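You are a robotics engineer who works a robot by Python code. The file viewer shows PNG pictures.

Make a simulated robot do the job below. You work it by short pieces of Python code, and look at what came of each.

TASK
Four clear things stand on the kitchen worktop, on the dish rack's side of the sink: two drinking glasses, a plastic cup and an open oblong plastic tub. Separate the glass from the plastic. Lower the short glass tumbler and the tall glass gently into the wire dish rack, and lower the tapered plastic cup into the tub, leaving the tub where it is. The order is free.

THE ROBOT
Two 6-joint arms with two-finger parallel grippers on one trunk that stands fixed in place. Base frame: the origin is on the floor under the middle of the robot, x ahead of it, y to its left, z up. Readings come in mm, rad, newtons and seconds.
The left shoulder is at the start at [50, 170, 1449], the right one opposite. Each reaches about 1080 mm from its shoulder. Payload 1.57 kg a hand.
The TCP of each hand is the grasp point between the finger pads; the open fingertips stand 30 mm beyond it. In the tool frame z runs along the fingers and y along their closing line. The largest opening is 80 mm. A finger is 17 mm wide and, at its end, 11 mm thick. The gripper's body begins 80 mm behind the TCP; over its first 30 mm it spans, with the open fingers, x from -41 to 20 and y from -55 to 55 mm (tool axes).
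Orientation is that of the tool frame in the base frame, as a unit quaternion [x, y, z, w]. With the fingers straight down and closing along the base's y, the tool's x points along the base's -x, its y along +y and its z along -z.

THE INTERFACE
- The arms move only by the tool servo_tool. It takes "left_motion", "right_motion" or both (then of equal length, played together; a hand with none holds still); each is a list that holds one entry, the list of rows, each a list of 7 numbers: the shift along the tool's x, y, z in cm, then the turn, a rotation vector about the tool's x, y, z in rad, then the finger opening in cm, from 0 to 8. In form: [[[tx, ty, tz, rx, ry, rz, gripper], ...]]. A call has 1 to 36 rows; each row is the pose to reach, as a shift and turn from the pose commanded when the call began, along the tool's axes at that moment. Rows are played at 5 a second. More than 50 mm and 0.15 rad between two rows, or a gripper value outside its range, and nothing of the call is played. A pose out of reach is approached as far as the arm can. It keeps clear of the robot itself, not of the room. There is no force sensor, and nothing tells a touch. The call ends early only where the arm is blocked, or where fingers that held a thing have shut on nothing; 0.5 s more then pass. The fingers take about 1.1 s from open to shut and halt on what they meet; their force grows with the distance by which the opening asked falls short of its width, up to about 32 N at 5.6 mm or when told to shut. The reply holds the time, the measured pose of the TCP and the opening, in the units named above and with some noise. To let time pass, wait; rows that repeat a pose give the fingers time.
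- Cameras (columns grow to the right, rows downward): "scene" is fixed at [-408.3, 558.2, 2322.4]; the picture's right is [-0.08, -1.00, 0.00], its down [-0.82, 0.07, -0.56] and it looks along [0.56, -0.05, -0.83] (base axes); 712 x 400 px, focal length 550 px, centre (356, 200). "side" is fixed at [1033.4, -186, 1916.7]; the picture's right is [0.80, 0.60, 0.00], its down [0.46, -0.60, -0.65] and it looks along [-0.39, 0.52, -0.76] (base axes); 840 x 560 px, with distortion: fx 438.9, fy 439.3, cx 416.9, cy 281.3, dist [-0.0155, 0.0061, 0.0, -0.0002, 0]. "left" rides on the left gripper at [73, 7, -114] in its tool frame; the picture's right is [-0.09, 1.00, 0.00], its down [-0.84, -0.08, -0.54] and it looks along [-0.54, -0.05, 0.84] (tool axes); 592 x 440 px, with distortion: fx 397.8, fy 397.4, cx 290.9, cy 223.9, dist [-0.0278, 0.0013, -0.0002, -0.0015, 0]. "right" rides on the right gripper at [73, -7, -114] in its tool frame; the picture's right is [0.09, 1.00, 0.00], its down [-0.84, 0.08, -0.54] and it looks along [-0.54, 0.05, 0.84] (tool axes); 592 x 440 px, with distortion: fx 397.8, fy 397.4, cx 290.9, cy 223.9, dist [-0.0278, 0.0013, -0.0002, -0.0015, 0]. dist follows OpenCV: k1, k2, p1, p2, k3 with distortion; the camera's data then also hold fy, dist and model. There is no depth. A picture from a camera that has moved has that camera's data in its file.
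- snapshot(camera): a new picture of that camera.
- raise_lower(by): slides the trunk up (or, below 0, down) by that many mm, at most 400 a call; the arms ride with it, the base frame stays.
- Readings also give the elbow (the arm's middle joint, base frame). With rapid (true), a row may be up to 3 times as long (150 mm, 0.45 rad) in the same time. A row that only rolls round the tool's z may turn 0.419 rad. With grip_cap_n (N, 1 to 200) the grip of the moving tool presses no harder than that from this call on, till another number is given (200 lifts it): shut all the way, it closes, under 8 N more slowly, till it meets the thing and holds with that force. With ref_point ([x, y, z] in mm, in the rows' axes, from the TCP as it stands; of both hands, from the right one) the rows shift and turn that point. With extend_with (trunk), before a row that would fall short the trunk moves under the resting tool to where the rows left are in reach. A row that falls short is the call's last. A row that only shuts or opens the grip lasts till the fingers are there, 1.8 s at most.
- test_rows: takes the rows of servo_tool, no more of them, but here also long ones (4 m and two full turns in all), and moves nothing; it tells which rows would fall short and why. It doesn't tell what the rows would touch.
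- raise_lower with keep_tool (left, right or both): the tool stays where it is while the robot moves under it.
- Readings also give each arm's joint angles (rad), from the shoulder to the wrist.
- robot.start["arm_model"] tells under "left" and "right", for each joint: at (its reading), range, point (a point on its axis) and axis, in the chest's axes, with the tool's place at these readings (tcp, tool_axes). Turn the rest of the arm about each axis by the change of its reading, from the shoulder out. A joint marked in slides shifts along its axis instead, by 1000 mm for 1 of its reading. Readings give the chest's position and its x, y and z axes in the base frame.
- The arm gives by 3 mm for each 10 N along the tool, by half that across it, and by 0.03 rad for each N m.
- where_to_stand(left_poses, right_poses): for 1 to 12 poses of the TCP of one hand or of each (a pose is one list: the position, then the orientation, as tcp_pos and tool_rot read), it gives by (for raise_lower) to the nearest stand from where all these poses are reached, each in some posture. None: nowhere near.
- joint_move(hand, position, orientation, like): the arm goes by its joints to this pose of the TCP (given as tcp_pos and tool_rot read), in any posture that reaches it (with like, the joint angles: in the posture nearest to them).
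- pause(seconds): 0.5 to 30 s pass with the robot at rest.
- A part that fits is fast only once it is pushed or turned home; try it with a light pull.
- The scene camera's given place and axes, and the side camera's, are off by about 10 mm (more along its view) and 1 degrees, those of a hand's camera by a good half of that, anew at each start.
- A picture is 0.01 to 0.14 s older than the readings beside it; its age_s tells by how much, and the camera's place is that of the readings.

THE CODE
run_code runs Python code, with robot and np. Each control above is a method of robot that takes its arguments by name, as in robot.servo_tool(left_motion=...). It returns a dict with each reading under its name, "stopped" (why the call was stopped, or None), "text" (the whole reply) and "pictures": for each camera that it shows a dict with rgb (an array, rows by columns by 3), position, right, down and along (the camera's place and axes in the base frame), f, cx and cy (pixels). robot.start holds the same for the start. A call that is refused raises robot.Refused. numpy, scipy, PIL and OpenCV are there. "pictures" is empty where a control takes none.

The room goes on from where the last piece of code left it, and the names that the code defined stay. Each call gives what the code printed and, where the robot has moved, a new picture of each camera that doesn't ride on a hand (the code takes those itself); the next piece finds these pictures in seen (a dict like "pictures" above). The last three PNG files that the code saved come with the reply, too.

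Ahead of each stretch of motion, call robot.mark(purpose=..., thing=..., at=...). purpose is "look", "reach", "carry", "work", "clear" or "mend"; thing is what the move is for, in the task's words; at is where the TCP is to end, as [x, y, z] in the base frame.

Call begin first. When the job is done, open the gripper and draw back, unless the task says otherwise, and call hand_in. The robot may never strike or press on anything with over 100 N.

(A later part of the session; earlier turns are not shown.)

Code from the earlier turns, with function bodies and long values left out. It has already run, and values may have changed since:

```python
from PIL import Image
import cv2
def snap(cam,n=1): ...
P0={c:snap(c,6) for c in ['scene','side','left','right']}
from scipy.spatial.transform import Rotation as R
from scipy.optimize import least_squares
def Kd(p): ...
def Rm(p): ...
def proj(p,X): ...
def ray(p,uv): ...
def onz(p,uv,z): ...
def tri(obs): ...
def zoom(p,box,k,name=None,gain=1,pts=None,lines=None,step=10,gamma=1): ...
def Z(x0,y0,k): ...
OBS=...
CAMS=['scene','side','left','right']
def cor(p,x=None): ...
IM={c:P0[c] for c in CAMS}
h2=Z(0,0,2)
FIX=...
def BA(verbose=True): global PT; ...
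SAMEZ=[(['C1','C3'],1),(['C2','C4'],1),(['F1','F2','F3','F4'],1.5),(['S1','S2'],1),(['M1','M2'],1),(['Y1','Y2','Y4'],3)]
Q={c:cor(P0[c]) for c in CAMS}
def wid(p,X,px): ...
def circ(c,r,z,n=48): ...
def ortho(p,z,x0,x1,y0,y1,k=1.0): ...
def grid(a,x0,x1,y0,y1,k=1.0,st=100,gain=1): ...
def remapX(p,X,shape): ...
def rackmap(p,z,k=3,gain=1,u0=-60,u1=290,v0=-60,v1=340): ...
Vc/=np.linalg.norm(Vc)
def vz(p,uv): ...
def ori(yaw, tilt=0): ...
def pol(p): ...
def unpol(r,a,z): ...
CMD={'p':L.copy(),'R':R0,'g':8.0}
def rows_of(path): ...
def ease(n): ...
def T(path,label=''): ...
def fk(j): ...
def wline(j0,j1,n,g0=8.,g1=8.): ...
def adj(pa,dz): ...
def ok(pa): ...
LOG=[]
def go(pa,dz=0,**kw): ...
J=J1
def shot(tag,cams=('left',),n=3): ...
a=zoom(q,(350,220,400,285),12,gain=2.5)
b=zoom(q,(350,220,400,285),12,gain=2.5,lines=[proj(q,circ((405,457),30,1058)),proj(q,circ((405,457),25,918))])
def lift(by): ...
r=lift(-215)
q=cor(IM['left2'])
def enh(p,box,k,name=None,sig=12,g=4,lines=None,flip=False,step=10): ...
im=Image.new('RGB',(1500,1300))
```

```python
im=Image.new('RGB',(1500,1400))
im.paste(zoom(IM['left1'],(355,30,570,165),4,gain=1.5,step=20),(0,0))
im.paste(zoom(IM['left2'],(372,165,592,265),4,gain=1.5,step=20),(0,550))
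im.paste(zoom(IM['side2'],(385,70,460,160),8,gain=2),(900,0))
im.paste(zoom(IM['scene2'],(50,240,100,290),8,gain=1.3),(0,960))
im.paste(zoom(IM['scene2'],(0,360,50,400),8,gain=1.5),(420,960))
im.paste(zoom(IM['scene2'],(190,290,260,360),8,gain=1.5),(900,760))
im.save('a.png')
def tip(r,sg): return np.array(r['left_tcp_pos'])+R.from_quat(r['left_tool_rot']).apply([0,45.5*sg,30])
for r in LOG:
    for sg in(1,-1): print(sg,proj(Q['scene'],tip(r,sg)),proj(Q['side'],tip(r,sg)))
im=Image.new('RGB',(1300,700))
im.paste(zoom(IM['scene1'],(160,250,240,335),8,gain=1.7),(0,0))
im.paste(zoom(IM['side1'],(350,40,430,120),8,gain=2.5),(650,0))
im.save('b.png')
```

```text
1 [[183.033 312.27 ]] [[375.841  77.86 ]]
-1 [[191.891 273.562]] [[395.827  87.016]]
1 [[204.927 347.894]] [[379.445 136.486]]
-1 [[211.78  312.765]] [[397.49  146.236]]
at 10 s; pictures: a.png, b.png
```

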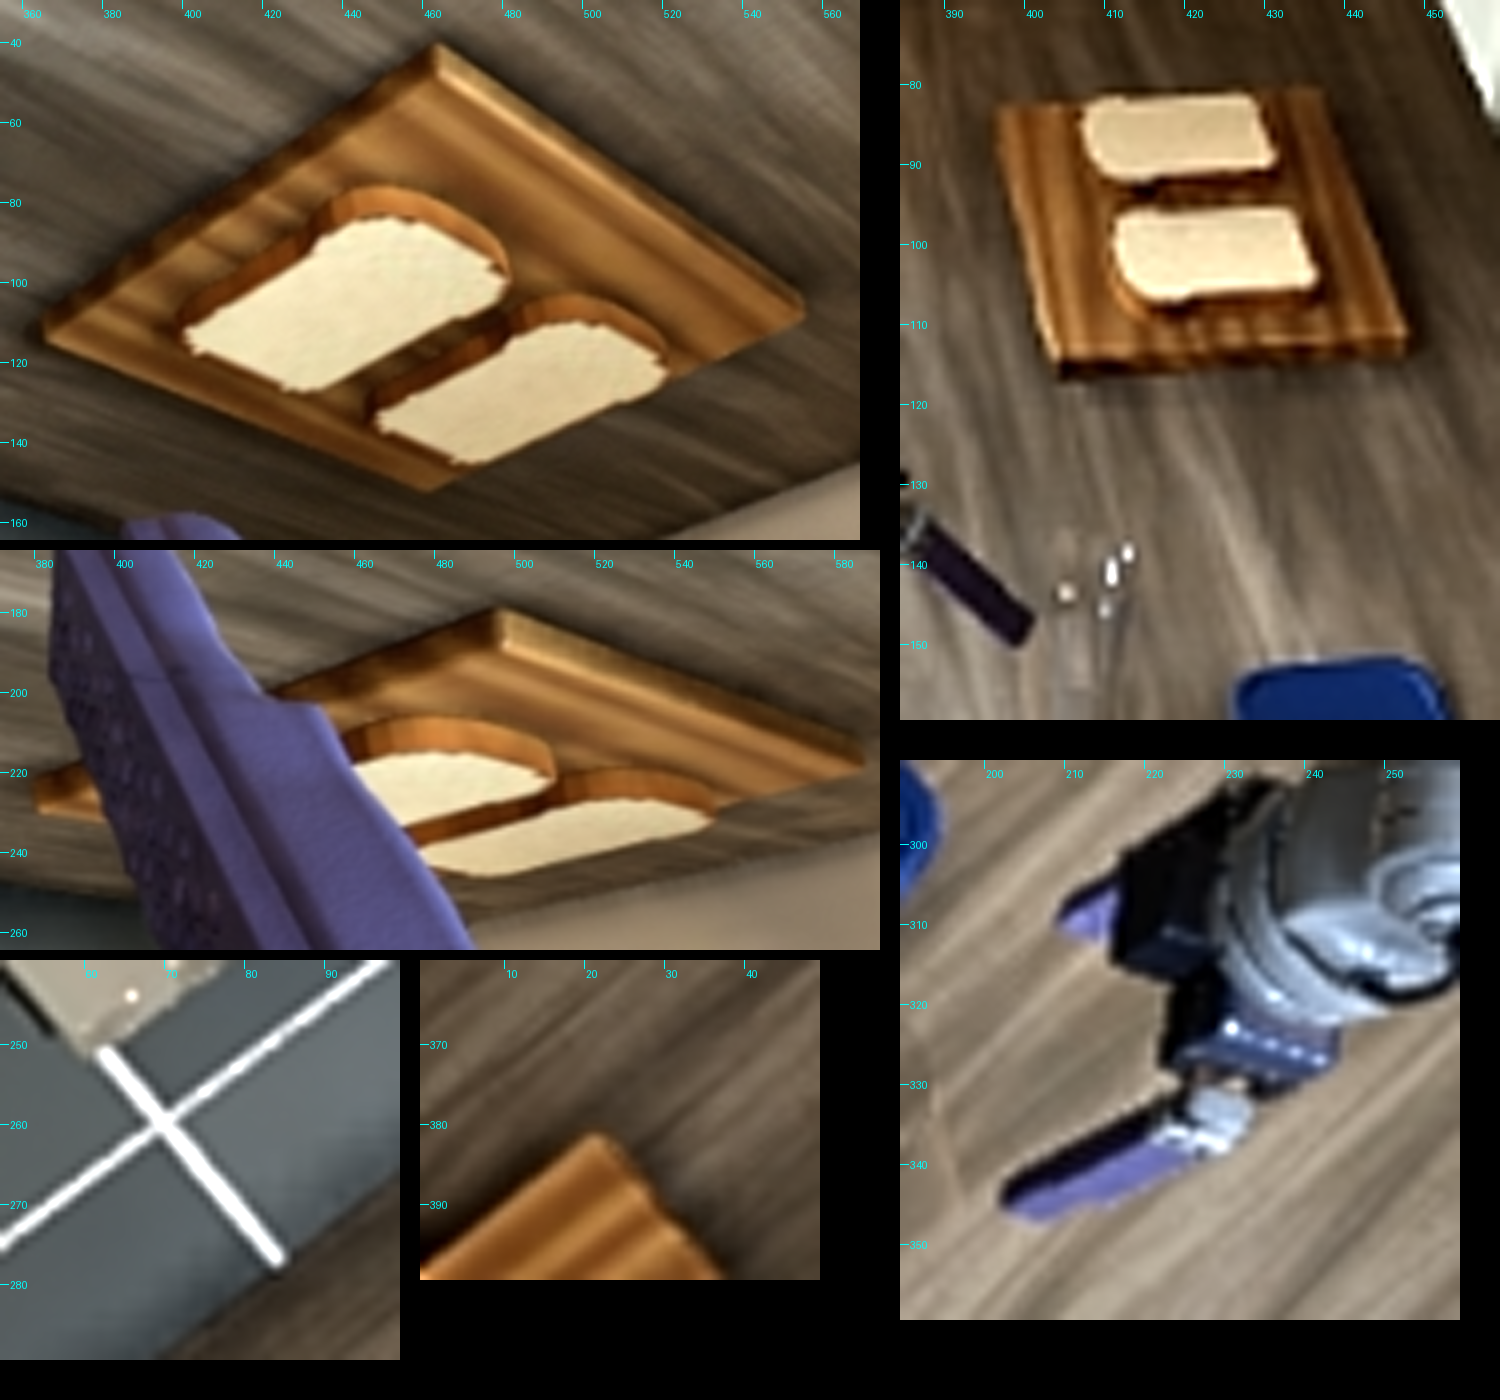

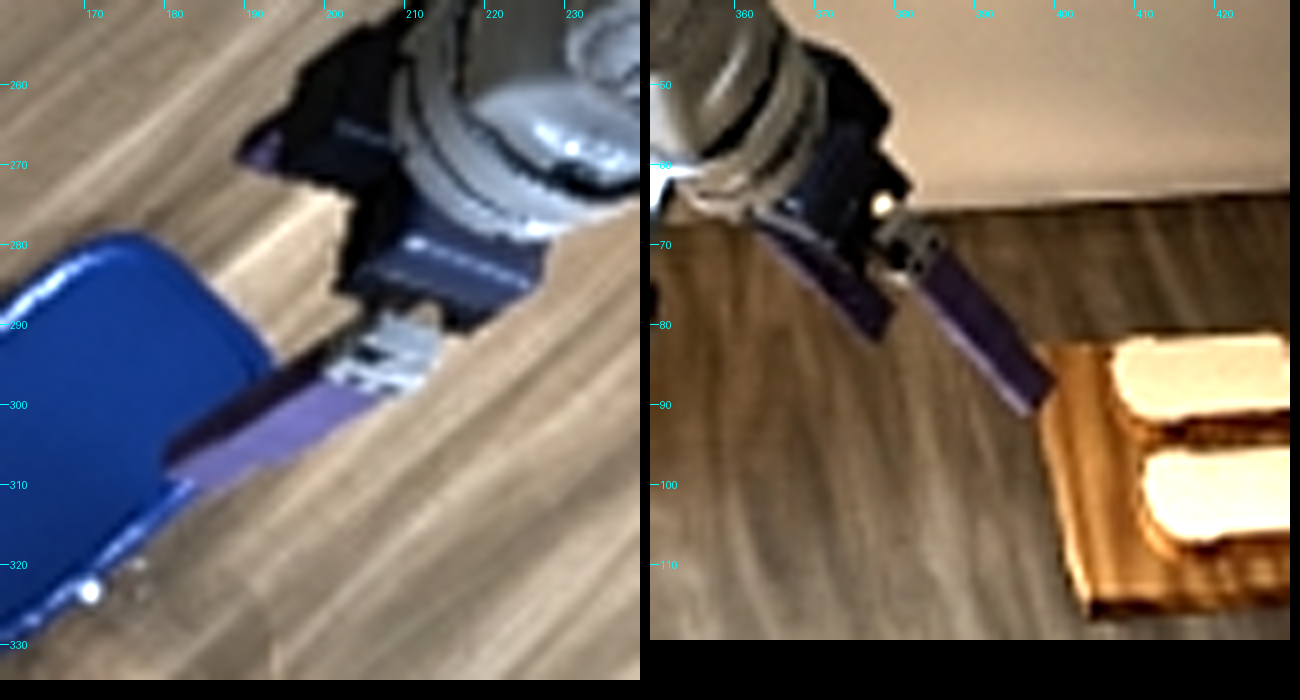

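```python
a1=Z(355,30,4);a2=Z(372,165,4);a3=Z(385,70,8);a4=Z(50,240,8);a5=Z(0,360,8);a6=Z(190,290,8);a7=Z(160,250,8);a8=Z(350,40,8)
def cross(p,uv,w=12):
    g=p['avg'].mean(2); u,v=np.round(uv).astype(int); H=[];Vv=[]
    for d in list(range(-w,-4))+list(range(5,w+1)):
        c=g[v-6:v+7,u+d]; c=np.clip(c-np.median(c)-3,0,None); H.append((u+d,v-6+(c*np.arange(13)).sum()/c.sum()))
        c=g[v+d,u-6:u+7]; c=np.clip(c-np.median(c)-3,0,None); Vv.append((v+d,u-6+(c*np.arange(13)).sum()/c.sum()))
    h=np.polyfit(*np.array(H).T,1); k=np.polyfit(*np.array(Vv).T,1)
    uu=(k[0]*h[1]+k[1])/(1-k[0]*h[0]); out=np.array([uu,h[0]*uu+h[1]]); print('cross',uv,out); return out
OBS.update({
'B1':{'left1':a1(45,342),'left2':a2(35,263),'side':a3(508,330),'scene':a5(175,172)},
'B2':{'left1':a1(437,68),'left2':a2(503,95),'side':a3(157,358)},
'B2b':{'left1':a1(436,42),'left2':a2(498,58),'side':a3(160,380)},
'B3':{'left1':a1(806,318),'left2':a2(866,218),'side':a3(94,106)},
'B4':{'left1':a1(428,492),'side':a3(422,88)},
'Ta0':{'scene':a4(281,304),'left1':h2(379,208)},
'Ta1':{'scene':a4(164,164),'left1':cross(IM['left1'],h2(376,318)),'left2':cross(IM['left2'],h2(372,583))},
'Tb0':{'left1':h2(657,293),'left2':h2(675,488)},
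'Tb1':{'left1':cross(IM['left1'],h2(665,382)),'left2':cross(IM['left2'],h2(685,593))},
'Tb2':{'left1':cross(IM['left1'],h2(675,483)),'left2':cross(IM['left2'],h2(696,712))},
})
FIX+=[('side',tip(LOG[0],1),a8(235,330),.8),('side',tip(LOG[0],-1),a8(395,398),.8),('side',tip(LOG[1],-1),a3(126,634),.8),('scene',tip(LOG[0],1),a7(172,480),1),('scene',tip(LOG[1],1),a6(110,447),1),('scene',tip(LOG[1],-1),a6(166,160),1.2)]
SAMEZ+=[(['B1','B2','B3','B4'],1),(['Ta0','Tb0','B2b'],1),(['Ta1','Tb1'],.5)]
BA()
Q={c:cor(P0[c]) for c in CAMS}
```

```text
cross [187.5 158.5] [187.569 158.472]
cross [185.5 291. ] [184.953 291.724]
cross [332.  190.5] [332.043 190.811]
cross [342. 296.] [341.96 295.9 ]
cross [337. 241.] [336.836 241.119]
cross [347.5 355.5] [347.378 354.728]
scene [  0.344  -0.922 -23.456] [ 0.927  0.202 -1.165]
side [ 1.967 -1.998 -5.751] [-0.435  0.203 -0.06 ]
left [ 1.985 -1.227 -6.353] [-0.188  0.154 -0.068]
right [-3.134 -4.258 15.285] [ 0.111  0.915 -0.336]
C1 [ 913.3  401.3 1019.6] [('scene', [-0.1, -0.6]), ('side', [-0.5, 0.4]), ('left', [0.6, 0.1])]
C2 [1145.4  197.3  997.1] [('scene', [0.2, 0.5]), ('side', [-0.1, 0.1]), ('left', [0.7, 0.9])]
C3 [ 680.8  141.5 1020.1] [('scene', [0.0, 0.3]), ('side', [0.1, 0.1])]
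C4 [912.1 -64.9 997.2] [('side', [0.2, 0.4]), ('left', [-0.5, -0.6]), ('right', [0.9, 0.0])]
F1 [920.5 350.3 931. ] [('scene', [0.2, -0.3]), ('side', [0.0, 0.0]), ('left', [0.3, -0.4])]
F2 [1092.4  197.4  931.3] [('scene', [0.2, 0.4]), ('side', [-0.2, 0.2]), ('left', [1.1, 0.9])]
F3 [734.6 139.8 931.7] [('scene', [0.4, 0.5]), ('side', [0.4, -0.0])]
F4 [905.6 -11.9 931.2] [('side', [0.3, -0.1]), ('left', [-0.5, -0.3])]
S1 [947.  547.9 925. ] [('scene', [-0.2, -0.2]), ('side', [-0.2, 0.1])]
S2 [616.9 222.3 925. ] [('scene', [-0.1, -0.1]), ('side', [-0.1, 0.0])]
Y1 [793.7 573.1 929.7] [('scene', [-0.1, -0.3]), ('side', [-0.2, -0.1])]
Y2 [858.9 504.7 933.1] [('scene', [0.2, 0.5]), ('side', [0.3, -0.0])]
Y4 [529.6 310.3 931.4] [('scene', [-0.2, -0.1]), ('side', [-0.2, 0.1])]
M1 [1046.4  256.7  944.6] [('side', [0.2, -0.1]), ('left', [-1.0, -0.8]), ('scene', [-0.3, -0.3])]
M2 [840.   26.7 944.4] [('side', [0.5, -0.1]), ('left', [-0.7, -0.0]), ('right', [0.1, -0.3])]
drain [1170.4  -33.1  776.9] [('left', [-0.0, -0.3]), ('right', [-0.0, 0.3])]
knob [721.4 773.2 952.6] [('scene', [-0.1, -0.1]), ('side', [-0.1, 0.1])]
lid [ 246.8 1021.7  926.1] [('scene', [-0.1, -0.1]), ('side', [-0.1, 0.1])]
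B1 [  54.7 1351.1  937.2] [('left1', [0.1, -0.1]), ('left2', [0.5, -0.1]), ('side', [0.2, 0.1]), ('scene', [0.0, -0.1])]
B2 [ -80.9 1209.9  937.2] [('left1', [0.2, 0.1]), ('left2', [-0.1, -0.1]), ('side', [0.1, 0.1])]
B2b [ -84.2 1215.5  922.1] [('left1', [-0.1, 0.3]), ('left2', [-0.1, -0.7]), ('side', [-0.1, -0.2])]
B3 [-290.3 1419.1  937.1] [('left1', [0.0, -0.3]), ('left2', [0.4, 0.3]), ('side', [0.4, 0.1])]
B4 [-152.7 1558.4  937. ] [('left1', [-0.5, 0.1]), ('side', [-0.3, -0.2])]
Ta0 [ 346.9 1262.9  921.8] [('scene', [0.1, 0.1]), ('left1', [-0.0, 0.6])]
Ta1 [ 347.4 1264.  1022.4] [('scene', [-0.1, 0.3]), ('left1', [0.0, -0.0]), ('left2', [-0.7, 0.1])]
Tb0 [ 131.4 1475.7  921.9] [('left1', [0.0, -0.1]), ('left2', [0.0, 0.2])]
Tb1 [ 131.8 1478.3 1022.4] [('left1', [0.2, -0.1]), ('left2', [-0.1, 0.1])]
Tb2 [ 131.9 1480.8 1127.6] [('left1', [0.1, -0.0]), ('left2', [-0.1, 0.0])]
scene [-0.5 -0.9]
scene [-0.8 -0.7]
scene [0.4 0.2]
scene [0.1 0.1]
side [ 0.3 -1. ]
side [-1.7 -0.6]
side [-0.8 -1.6]
left [1.9 0.3]
left [ 1.8 -1.7]
left [-2.2  1.8]
left [-2.2 -0.3]
right [0.6 1.1]
right [-0.6 -0.5]
right [-1.1 -0.3]
right [-1.  -1.5]
side [-0.1 -0.4]
side [-0.3  0.1]
side [-0.1 -0.5]
scene [ 0.4 -0.2]
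scene [ 0. -0.]
scene [0.2 0.9]
cost 23.678280653660096
at 10 s; pictures: none, as the robot has not moved
```

```python
ZT=922.
def dpoly(pt,poly):
    return cv2.pointPolygonTest((poly*100).astype(np.float32).reshape(-1,1,2),(float(pt[0]*100),float(pt[1]*100)),True)/100
def cone_lines(q,c,zb=None):
    zb=ZT if zb is None else zb
    b=proj(q,circ(c,c[2],zb,90));t=proj(q,circ(c,c[3],zb+c[4],90))
    hull=cv2.convexHull((np.r_[b,t]*100).astype(np.float32)).reshape(-1,2)/100
    return b,t,np.r_[hull,hull[:1]]
def fitcone(obs,c0):
    qs={k:cor(IM[k]) for k in obs}
    def f(c):
        r=[]
        for k,o in obs.items():
            b,t,h=cone_lines(qs[k],c)
            for key,poly in(('bot',b),('rim',t),('sil',h)):
                r+=[dpoly(p,poly) for p in o.get(key,[])]
        return np.array(r)
    def jac(c): return np.array([(f(c+e*.2)-f(c-e*.2))/.4 for e in np.eye(5)]).T
    o=least_squares(f,np.array(c0,float),jac=jac,loss='soft_l1'); print(o.x,np.round(o.fun,1)); return o.x
e=Z(220,20,6)
sB=Z(252,148,10);sC=Z(155-50,308,10);sA=Z(342-100,203,10);dB=Z(465,215-62,10);dC=Z(380-50,120-62,10);dA=Z(348-100,222-62,10)
oC={'left2':{'bot':[e(490,131),e(390,149),e(300,200),e(600,152),e(650,190)],'sil':[e(243,290),e(226,440),e(200,680),e(168,960),e(686,240),e(742,440),e(815,720),e(860,900)],'rim':[e(163,1025),e(885,985),e(520,868),e(330,1132),e(290,918)]},
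'scene2':{'sil':[sC(670,395),sC(790,478),sC(903,240),sC(926,370)],'rim':[sC(600,310),sC(890,190)]},
'side2':{'rim':[dC(845,815),dC(740,887),dC(758,778)],'bot':[dC(755,1088)]}}
cC=fitcone(oC,[127,950,25,36,95])
oB={'scene2':{'sil':[sB(140,215),sB(195,410),sB(382,220),sB(385,380)],'rim':[sB(240,120),sB(320,125),sB(362,152),sB(165,155),sB(138,205)]},
'side2':{'rim':[dB(300,735),dB(355,765),dB(388,815),dB(148,815),dB(185,752),dB(275,895)],'bot':[dB(240,1098)],'sil':[dB(128,900),dB(372,890),dB(305,1050)]}}
cB=fitcone(oB,[640,712,30,36,95])
oA={'scene2':{'sil':[sA(1137,270),sA(1150,450),sA(1367,240),sA(1333,460)],'rim':[sA(1220,108),sA(1280,102),sA(1137,190),sA(1366,200)],'bot':[sA(1240,518)]},
'side2':{'rim':[dA(1125,778),dA(1375,765),dA(1280,700),dA(1260,852)],'sil':[dA(1140,840),dA(1192,1080),dA(1372,850),dA(1372,1080)],'bot':[dA(1270,1163),dA(1320,1156)]}}
cA=fitcone(oA,[400,455,26,33,135])
enh(IM['left2'],(220,20,390,230),5,'a.png',g=4,lines=cone_lines(cor(IM['left2']),cC))
im=Image.new('RGB',(1500,1240))
for i,(c,box,cc) in enumerate([('scene2',(252,148,302,208),cB),('scene2',(155,308,205,368),cC),('scene2',(342,203,392,263),cA),('side2',(465,215,515,275),cB),('side2',(380,120,430,180),cC),('side2',(348,222,398,282),cA)]):
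    im.paste(enh(IM[c],box,10,sig=6,g=3,lines=cone_lines(cor(IM[c]),cc)),(500*(i%3),620*(i//3)))
im.save('b.png')
```

```text
[125.566 952.25   25.421  37.245  91.521] [ 0.2  0.9  1.3 -0.2  0.4  0.2 -0.2 -0.1  0.1  0.2 -0.3 -0.3 -0.1 -0.2
 -0.6 -0.7 -0.1  0.6  1.6 -1.4  1.2  0.4 -1.4 -0.8 -0.7  0.2  0.2 -0. ]
[639.997 711.248  29.85   36.557  93.842] [ 0.3  0.  -0.2 -0.1 -0.2  0.1 -0.2 -0.3 -0.2  0.1 -0.1  0.  -0.3  0.7
  0.9  0.3 -0.7 -0.4  1.2]
[399.841 455.817  26.628  33.247 136.462] [ 0.9  0.3 -0.2  0.2  0.8 -0.2 -0.1  0.2 -0.4  0.   0.  -0.9 -0.5  0.5
  0.6 -0.4  0.  -0.2 -0. ]
at 10 s; pictures: a.png, b.png
```

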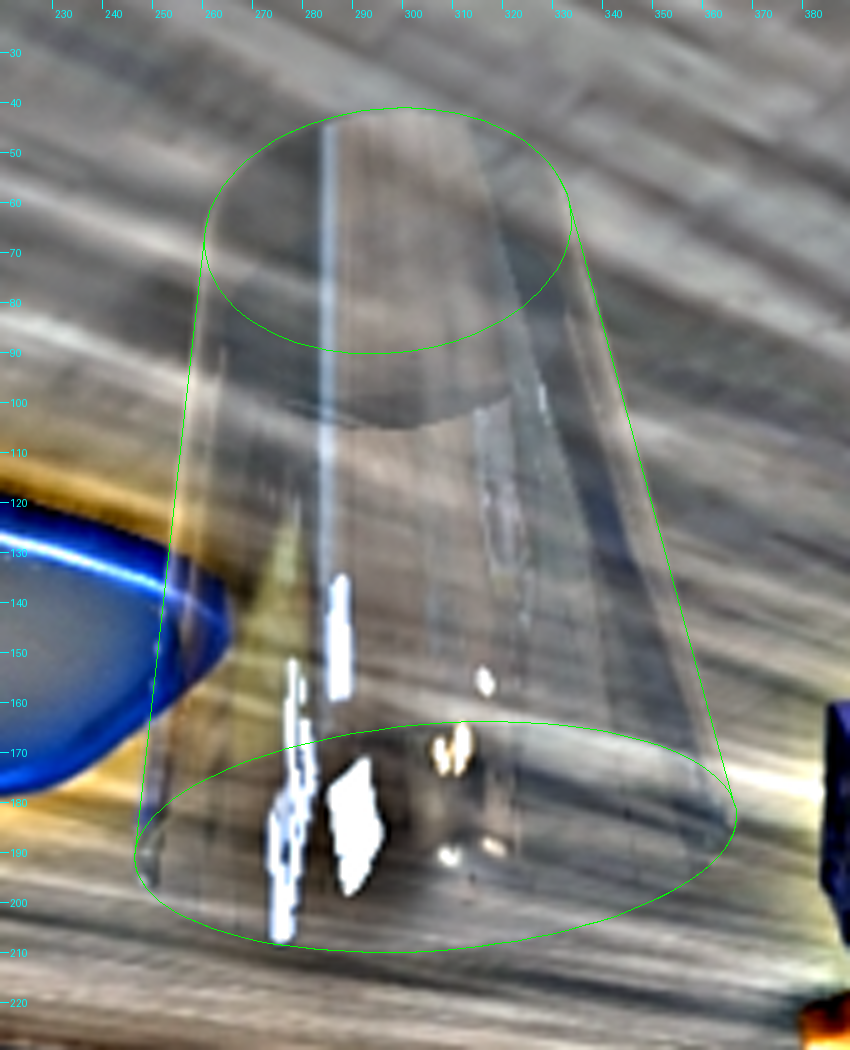

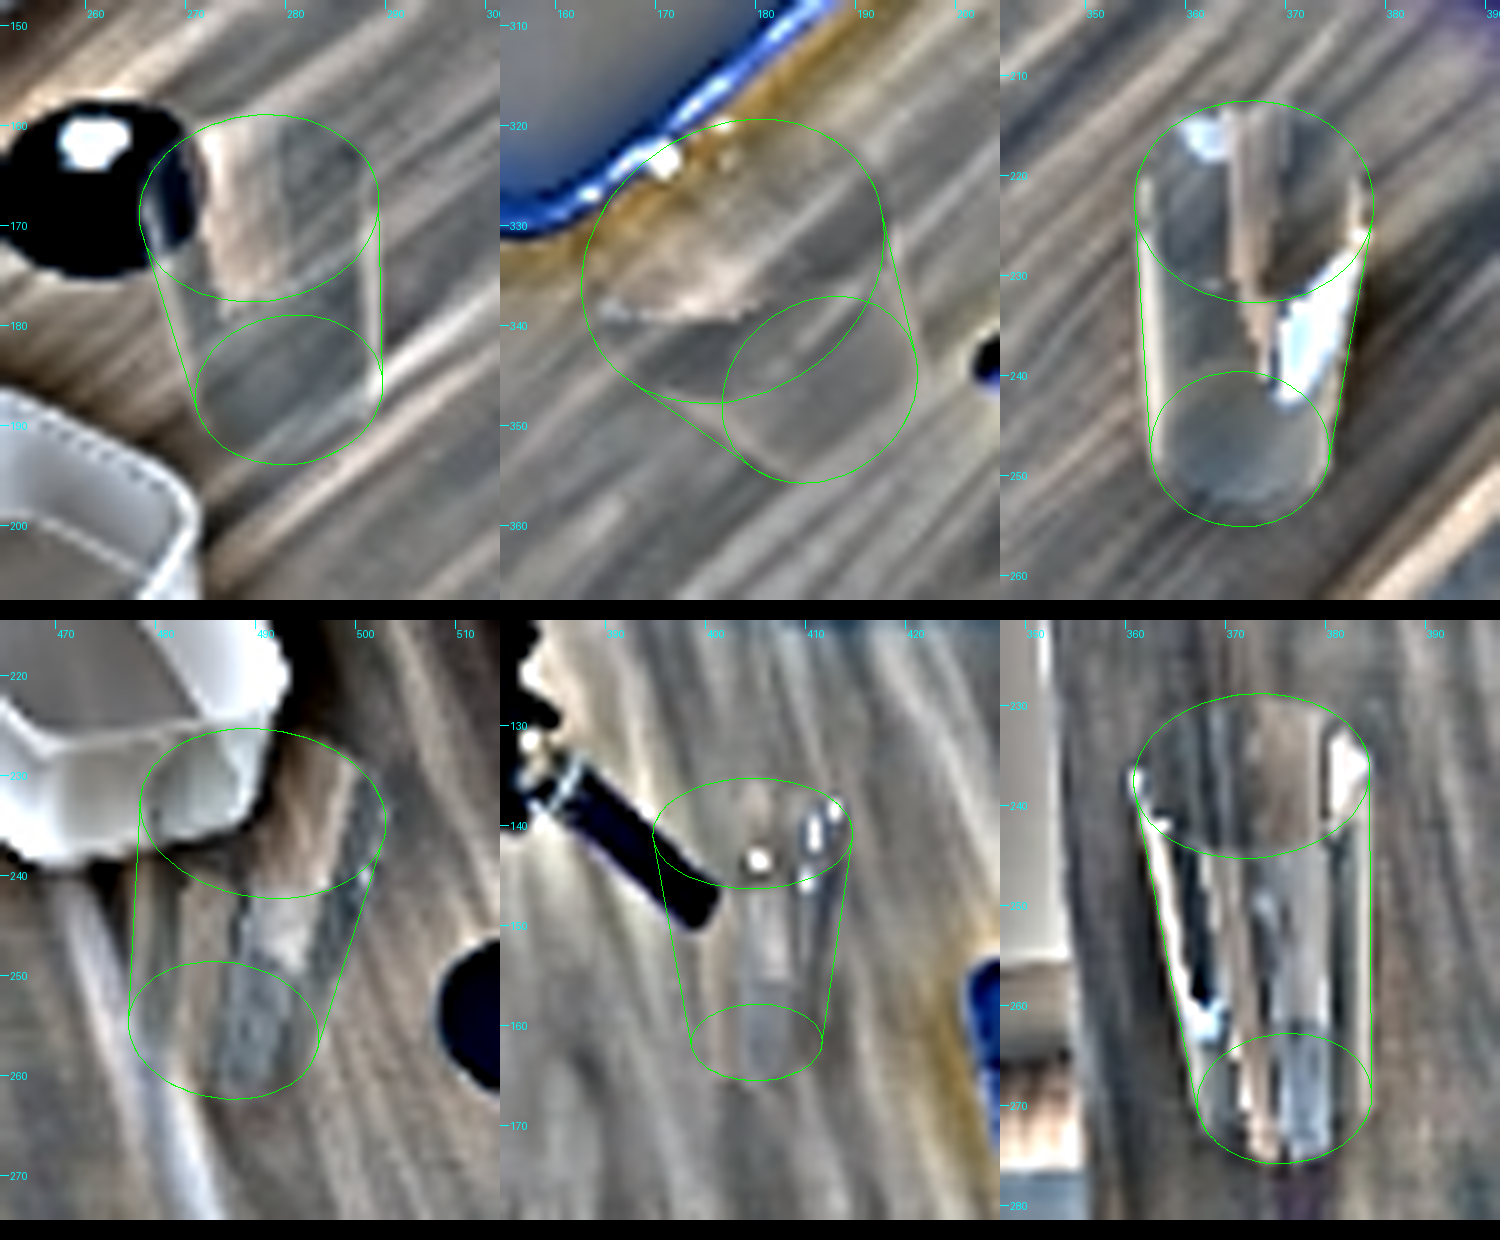

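```python
robot.mark(purpose='reach',thing='tapered plastic cup',at=[125.5,952,976])
r=lift(-88.5)
shot('3',('left','side'),8)
q=cor(IM['left3'])
enh(IM['left3'],(220,130,400,370),5,'a.png',g=4,lines=cone_lines(q,cC))
zoom(q,(150,110,450,390),4,gain=1.5,step=50).rotate(180).save('b.png')
```

```text
{'clock': 11.6, 'left_tcp_pos': [123.5, 855.7, 975.9], 'left_tool_rot': [-0.629, 0.699, 0.228, 0.254], 'left_finger_gap': 80.1, 'left_joint angles': [1.466, 0.0, 0.077, 0.07, 0.002, -0.874, -0.002], 'right_tcp_pos': [792.5, -170.6, 925.7], 'chest position': [-1.0, 0.9, 1144.9], 'stopped': None} cmd [123.284 854.576 975.97 ]
at 12 s; pictures: scene, side, a.png, b.png
```

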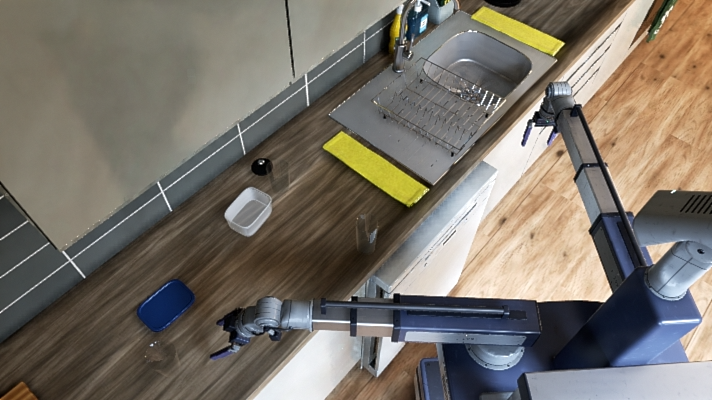

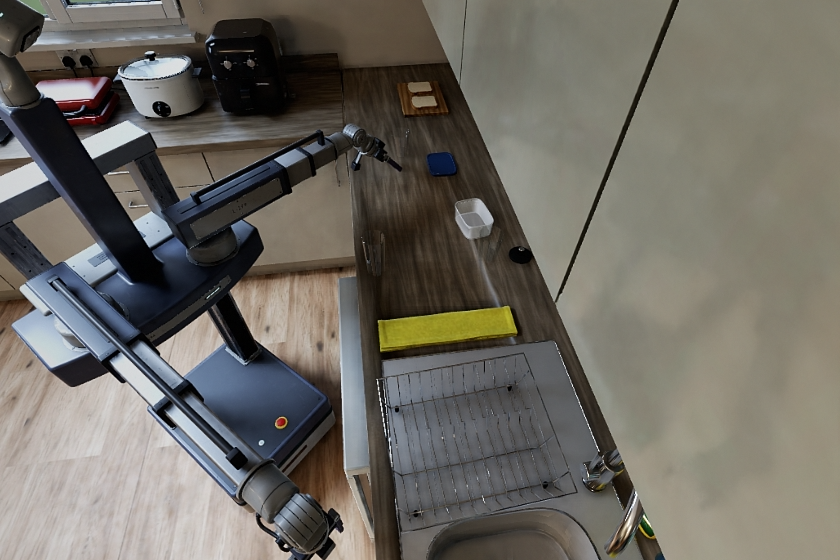

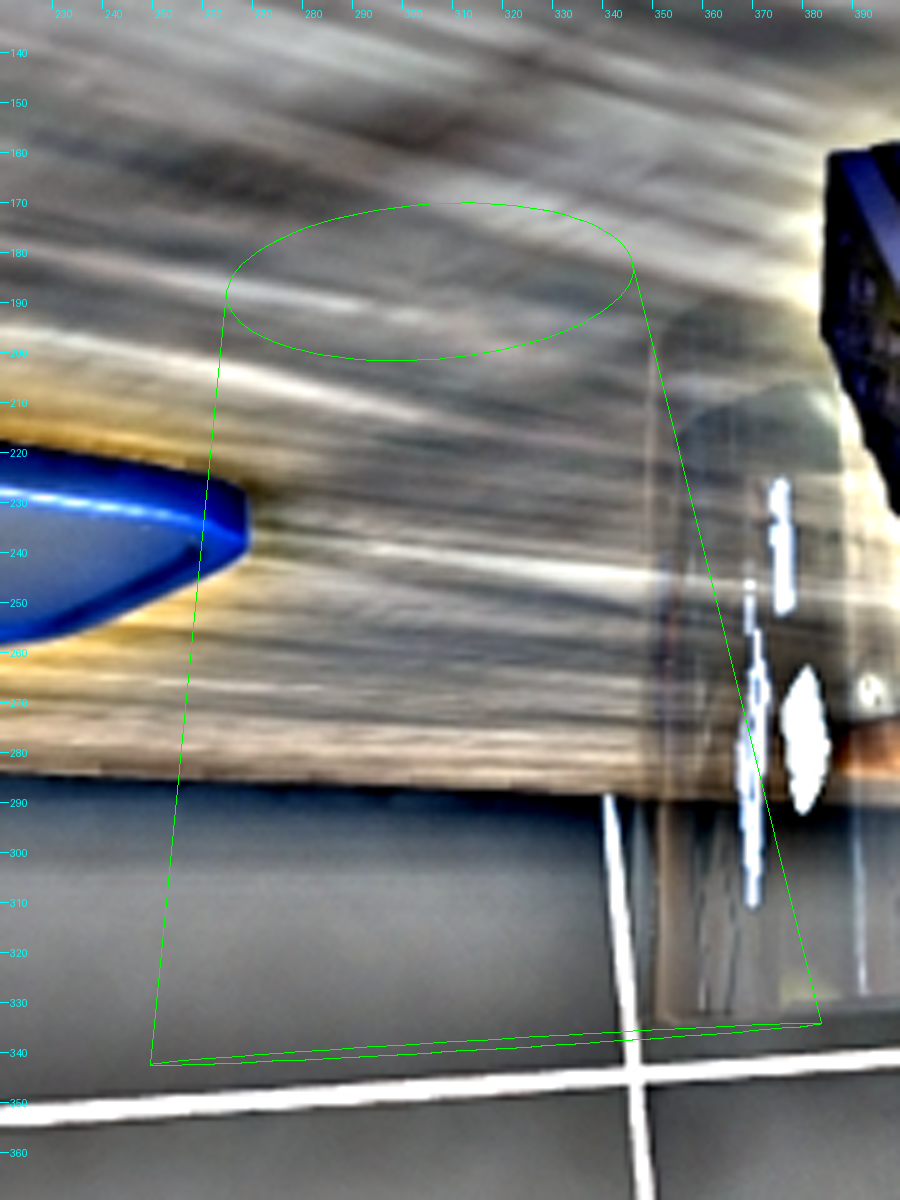

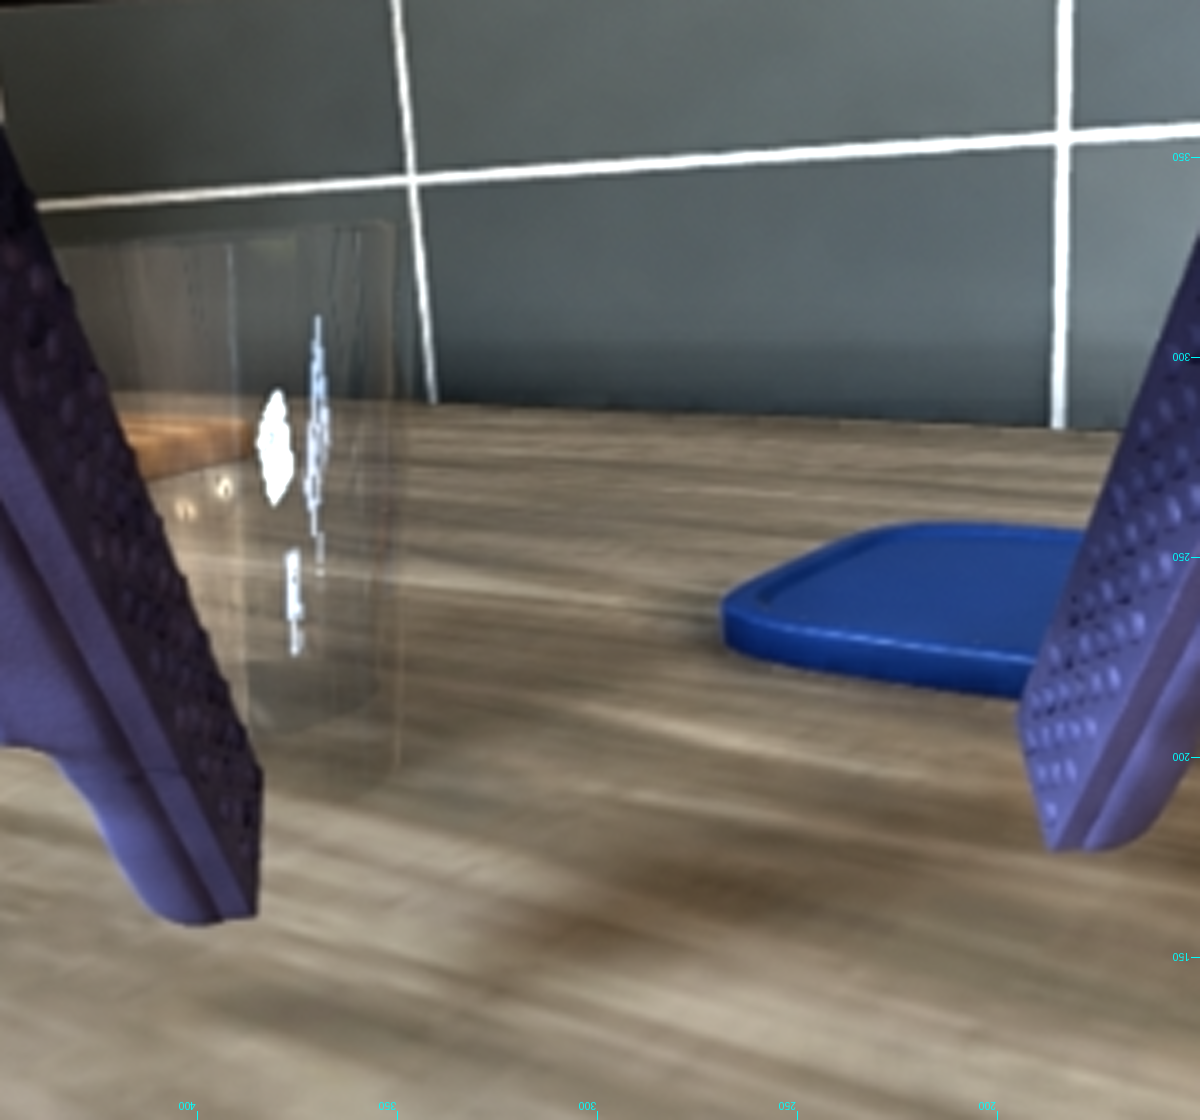

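```python
shot('3',('left','scene','side'),12)
im=Image.new('RGB',(1424,1400))
for c,y in(('scene',0),):
    d=np.clip(128+5*(IM[c+'3']['avg']-IM[c+'2']['avg']),0,255)
    im.paste(zoom(dict(avg=d),(0,0,712,400),2,step=50),(0,0))
    im.paste(zoom(dict(avg=d),(130,310,215,385),8),(0,800))
d=np.clip(128+6*(IM['side3']['avg']-IM['side2']['avg']),0,255)
im.paste(zoom(dict(avg=d),(370,115,435,175),10),(700,800))
im.save('a.png')
im=Image.new('RGB',(1400,1000))
im.paste(enh(IM['left3'],(330,170,450,350),5,g=3),(0,0))
im.paste(enh(IM['scene3'],(135,330,195,380),10,sig=6,g=4),(700,0))
im.paste(enh(IM['side3'],(375,118,435,168),10,sig=6,g=4),(700,500))
im.save('b.png')
```

```text
at 12 s; pictures: a.png, b.png
```

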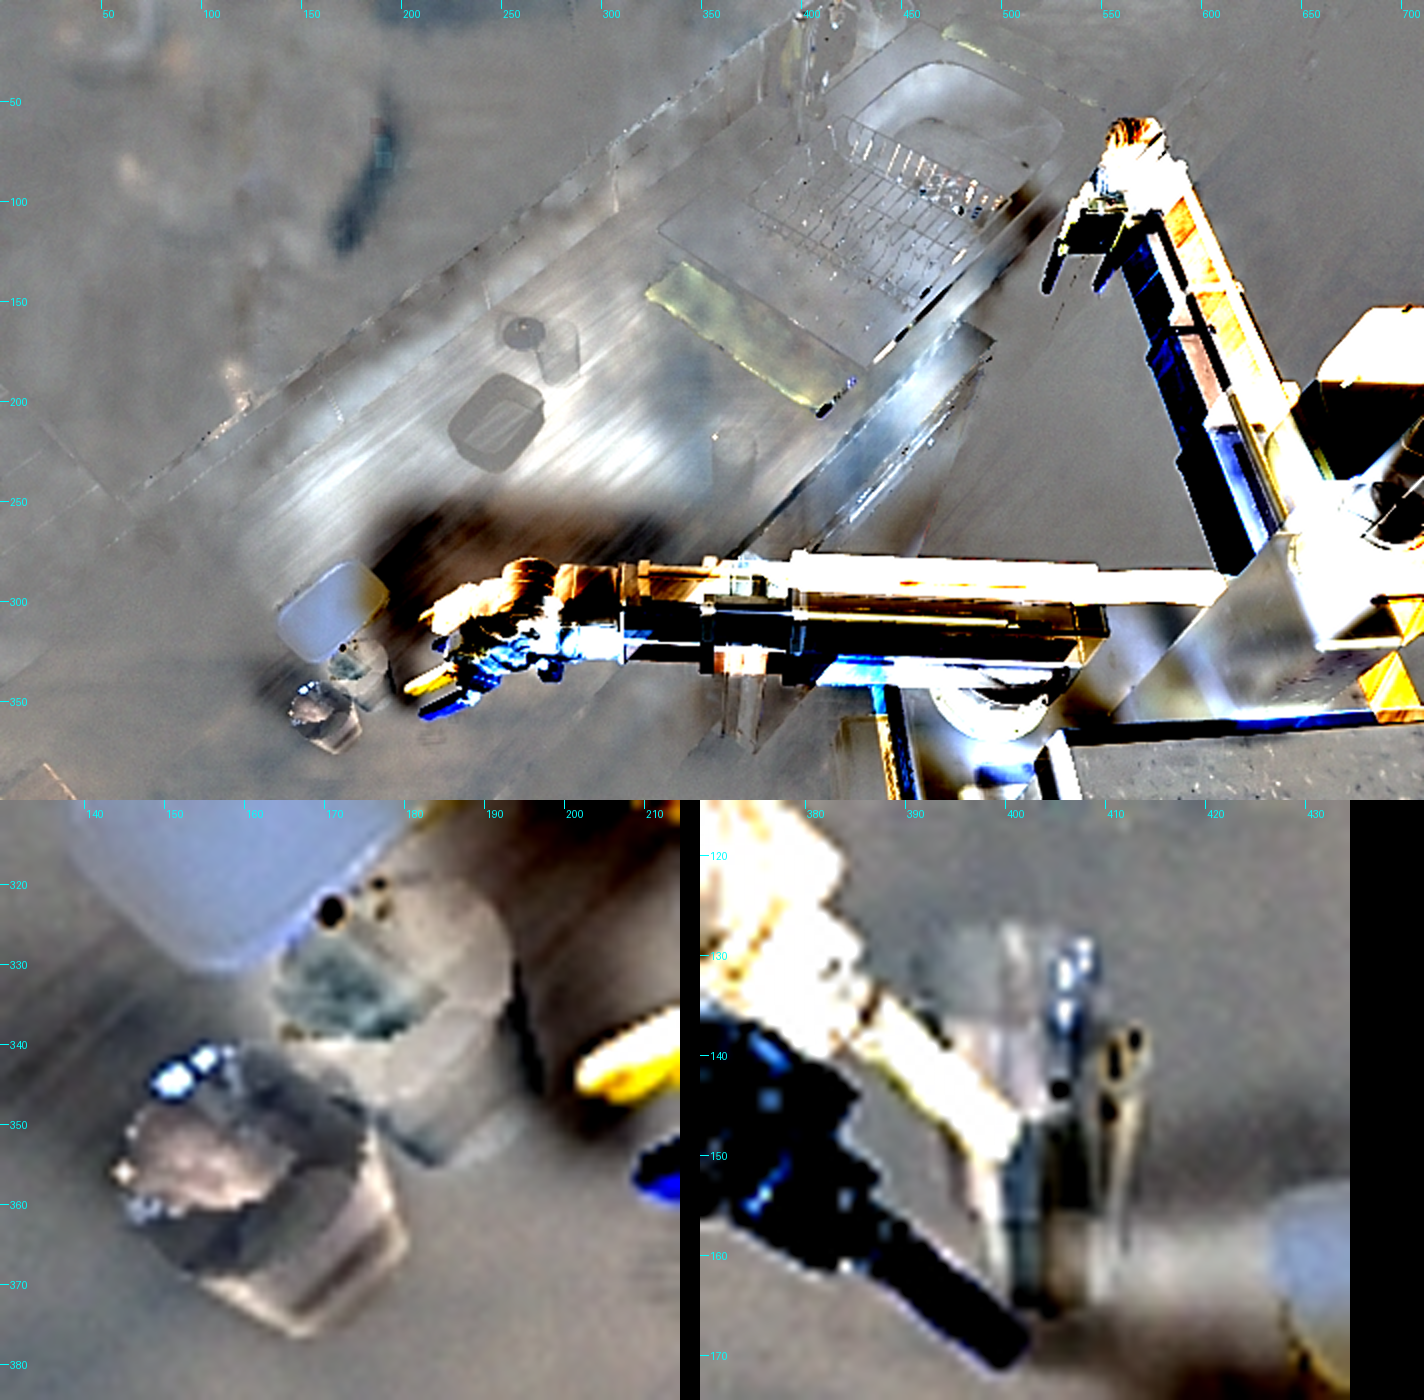

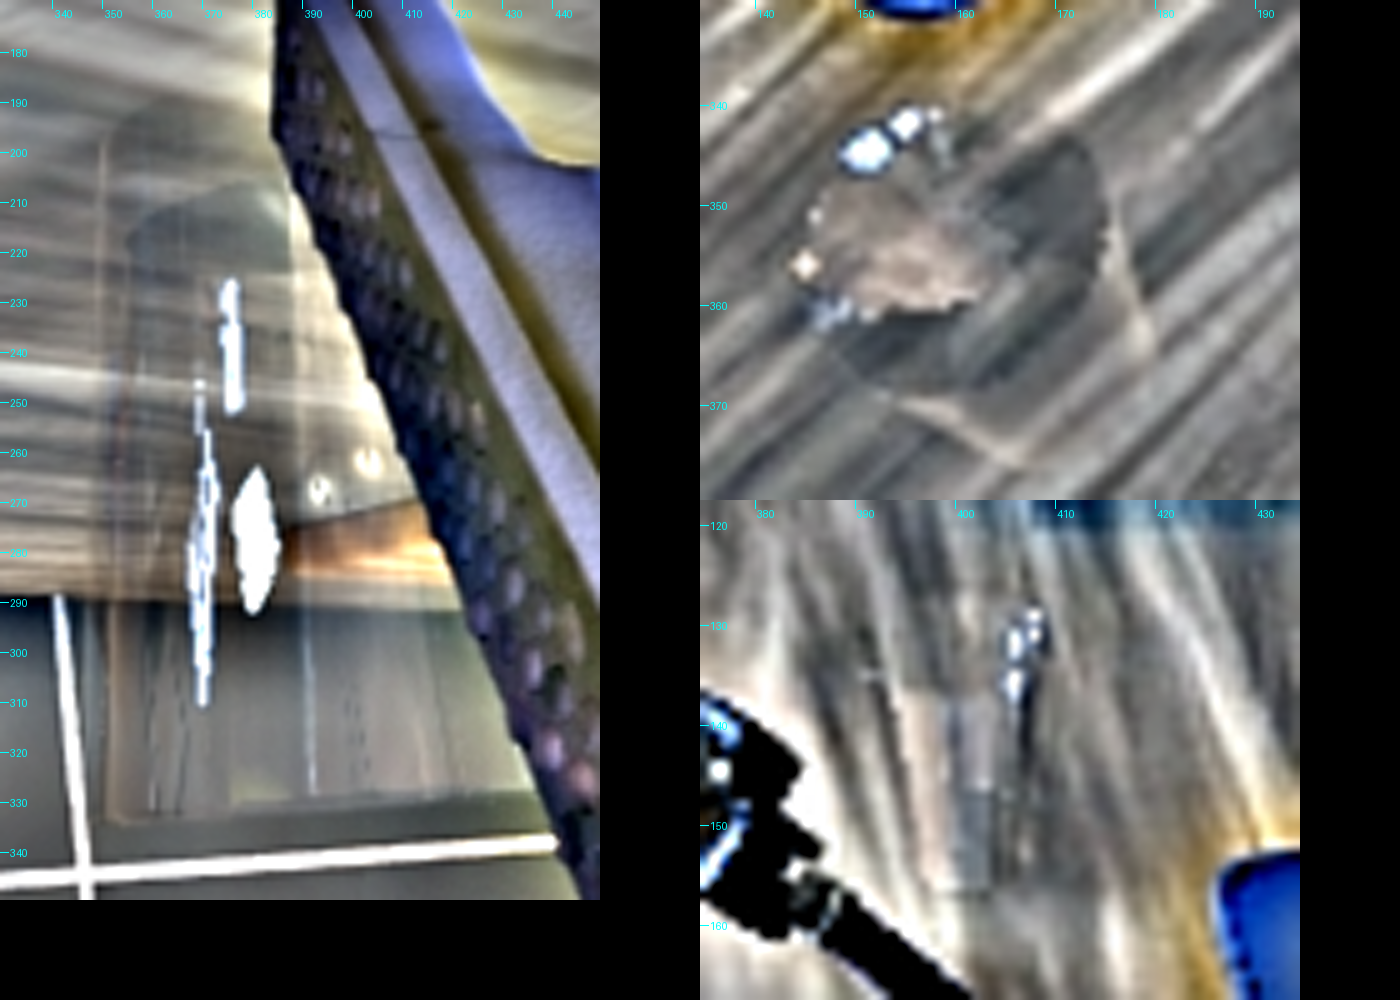

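```python
def fitxy(obs,c0,zb=None):
    qs={k:cor(IM[k]) for k in obs}
    def f(x):
        c=np.r_[x,c0[2:]];r=[]
        for k,o in obs.items():
            b,t,h=cone_lines(qs[k],c,zb)
            for key,poly in(('bot',b),('rim',t),('sil',h)): r+=[dpoly(p,poly) for p in o.get(key,[])]
        return np.array(r)
    o=least_squares(f,np.array(c0[:2],float),jac=lambda c:np.array([(f(c+e*.2)-f(c-e*.2))/.4 for e in np.eye(2)]).T,loss='soft_l1'); print(o.x,o.fun.round(1)); return np.r_[o.x,c0[2:]]
e=Z(330,170,5); e2=Z(135-70,330,10); e3=Z(375-70,118-50,10)
X,err=tri([(Q['scene'],(159.5,354.5)),(Q['side'],(399.7,131.8))]);print(X,err)
o={'left3':{'sil':[e(100,150),e(101,400),e(105,650),e(106,810)],'bot':[e(160,101)]},
'scene3':{'rim':[e2(796,265),e2(930,395),e2(1107,215),e2(1070,135),e2(910,103)],'sil':[e2(1010,468),e2(1155,340)]},
'side3':{'bot':[e3(965,890)],'rim':[e3(950,698),e3(1047,625)]}}
cC2=fitxy(o,np.r_[X[:2],cC[2:]])
print(pol(cC2),J)
enh(IM['left3'],(330,170,480,350),5,'a.png',g=3,lines=cone_lines(cor(IM['left3']),cC2))
```

```text
[  72.827  989.48  1014.288] [array([0.3, 0.2]), array([ 0.2, -0.1])]
[ 72.433 988.528] [-1.7 -2.3 -0.3  2.1  3.3 -0.7  1.1  0.5 -0.1 -2.2  0.3 -0.1 -0.1 -0.
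 -0.4]
(np.float64(818.8492658737215), np.float64(88.39517025734372)) {'a': np.float64(83.84837291445585), 'rw': np.float64(547.1273082107962), 'tilt': 40.0, 'roll': 0.0, 'zw': 1144.5}
at 12 s; pictures: a.png
```

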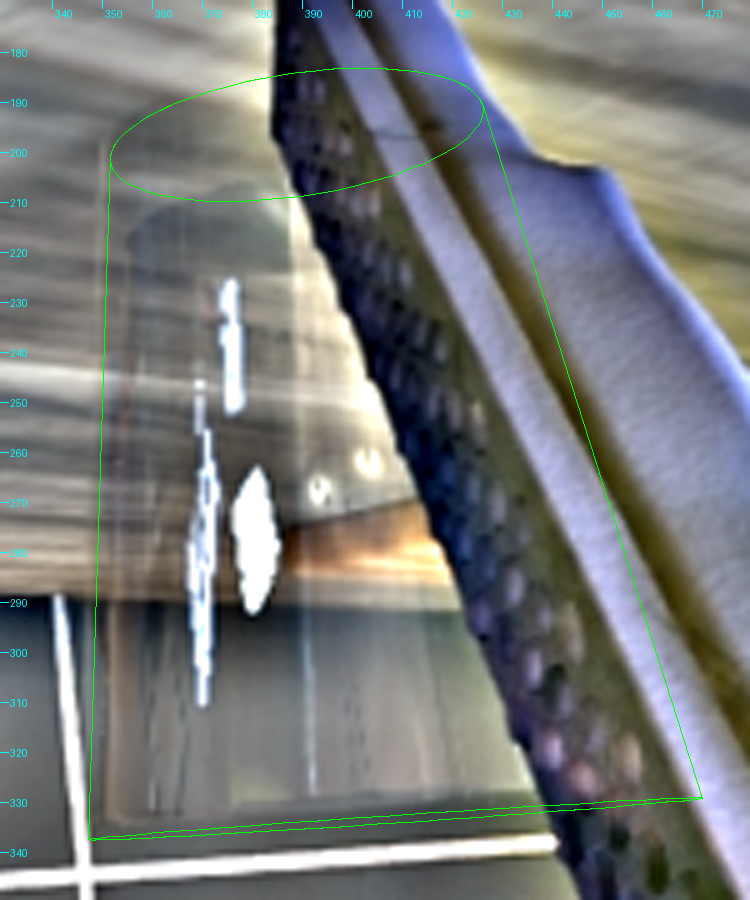

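```python
S40=220*np.sin(np.radians(40))
def sm(t): t=np.clip(t,0,1); return (1-np.cos(np.pi*t))/2
def jpath(j0,j1,n,win={},g0=None,g1=None):
    g0=CMD['g'] if g0 is None else g0; g1=g0 if g1 is None else g1
    out=[]
    for t in np.arange(1,n+1)/n:
        E=lambda k: sm((t-win.get(k,(0,1))[0])/(win.get(k,(0,1))[1]-win.get(k,(0,1))[0]))
        j={k:j0[k]+(j1[k]-j0[k])*E(k) for k in j0}
        out.append((*fk(j),g0+(g1-g0)*E('g')))
    return out
def bestdz(pa):
    res={float(dz):ok(adj(pa,dz)) for dz in np.arange(-4,4.1,.5)}
    good=[d for d in res if res[d]]; print('ok dz',good); assert good
    return good[len(good)//2]
def move(j1,n,win={},g1=None,**kw):
    global J
    pa=jpath(J,j1,n,win,g1=g1); r=go(pa,bestdz(pa),**kw); J=dict(j1); return r
rC,aC=pol(cC2)
robot.mark(purpose='reach',thing='tapered plastic cup',at=[72.5,989,976])
r=move(dict(J,a=aC,rw=rC-62-S40),8,win={'a':(0,.85),'rw':(.1,1)})
shot('4',('left',),8)
q=cor(IM['left4'])
enh(IM['left4'],(215,120,415,360),5,'a.png',g=3,lines=cone_lines(q,cC2))
zoom(q,(150,110,450,390),4,gain=1.5,step=50).rotate(180).save('b.png')
```

```text
ok dz [-2.5, -2.0, -1.5, -1.0, -0.5, 0.0, 0.5, 1.0, 1.5, 2.0, 2.5, 3.0]
clock: 13.6
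left_tcp_pos: [69.7, 927.5, 975.3]
left_tool_rot: [-0.656, 0.674, 0.235, 0.245]
left_finger_gap: 80.1
left_joint angles: [1.548, 0.0, 0.112, 0.105, 0.009, -0.876, -0.009]
left_elbow: [59.8, 686.0, 1145.5]
right_tcp_pos: [792.6, -170.4, 925.7]
right_tool_rot: [0.001, 1.0, 0.0, -0.001]
right_finger_gap: 79.9
right_joint angles: [0.0, 0.0, 0.148, 0.194, 0.0, -1.573, 0.0]
right_elbow: [689.9, -168.9, 1145.4]
left joints allow a turn about the tool's z of: [2.967, -2.967]
trunk travel left (down, up): [-651.0, 319.0]
chest position: [-1.0, 1.0, 1144.8]
chest axes: [[1.0, 0.0, 0.0], [0.0, 1.0, -0.0009], [0.0, 0.0009, 1.0]]
cmd [ 70.696 926.552 975.97 ] rot err [-0.005 -0.005 -0.001] None
at 14 s; pictures: scene, side, a.png, b.png
```

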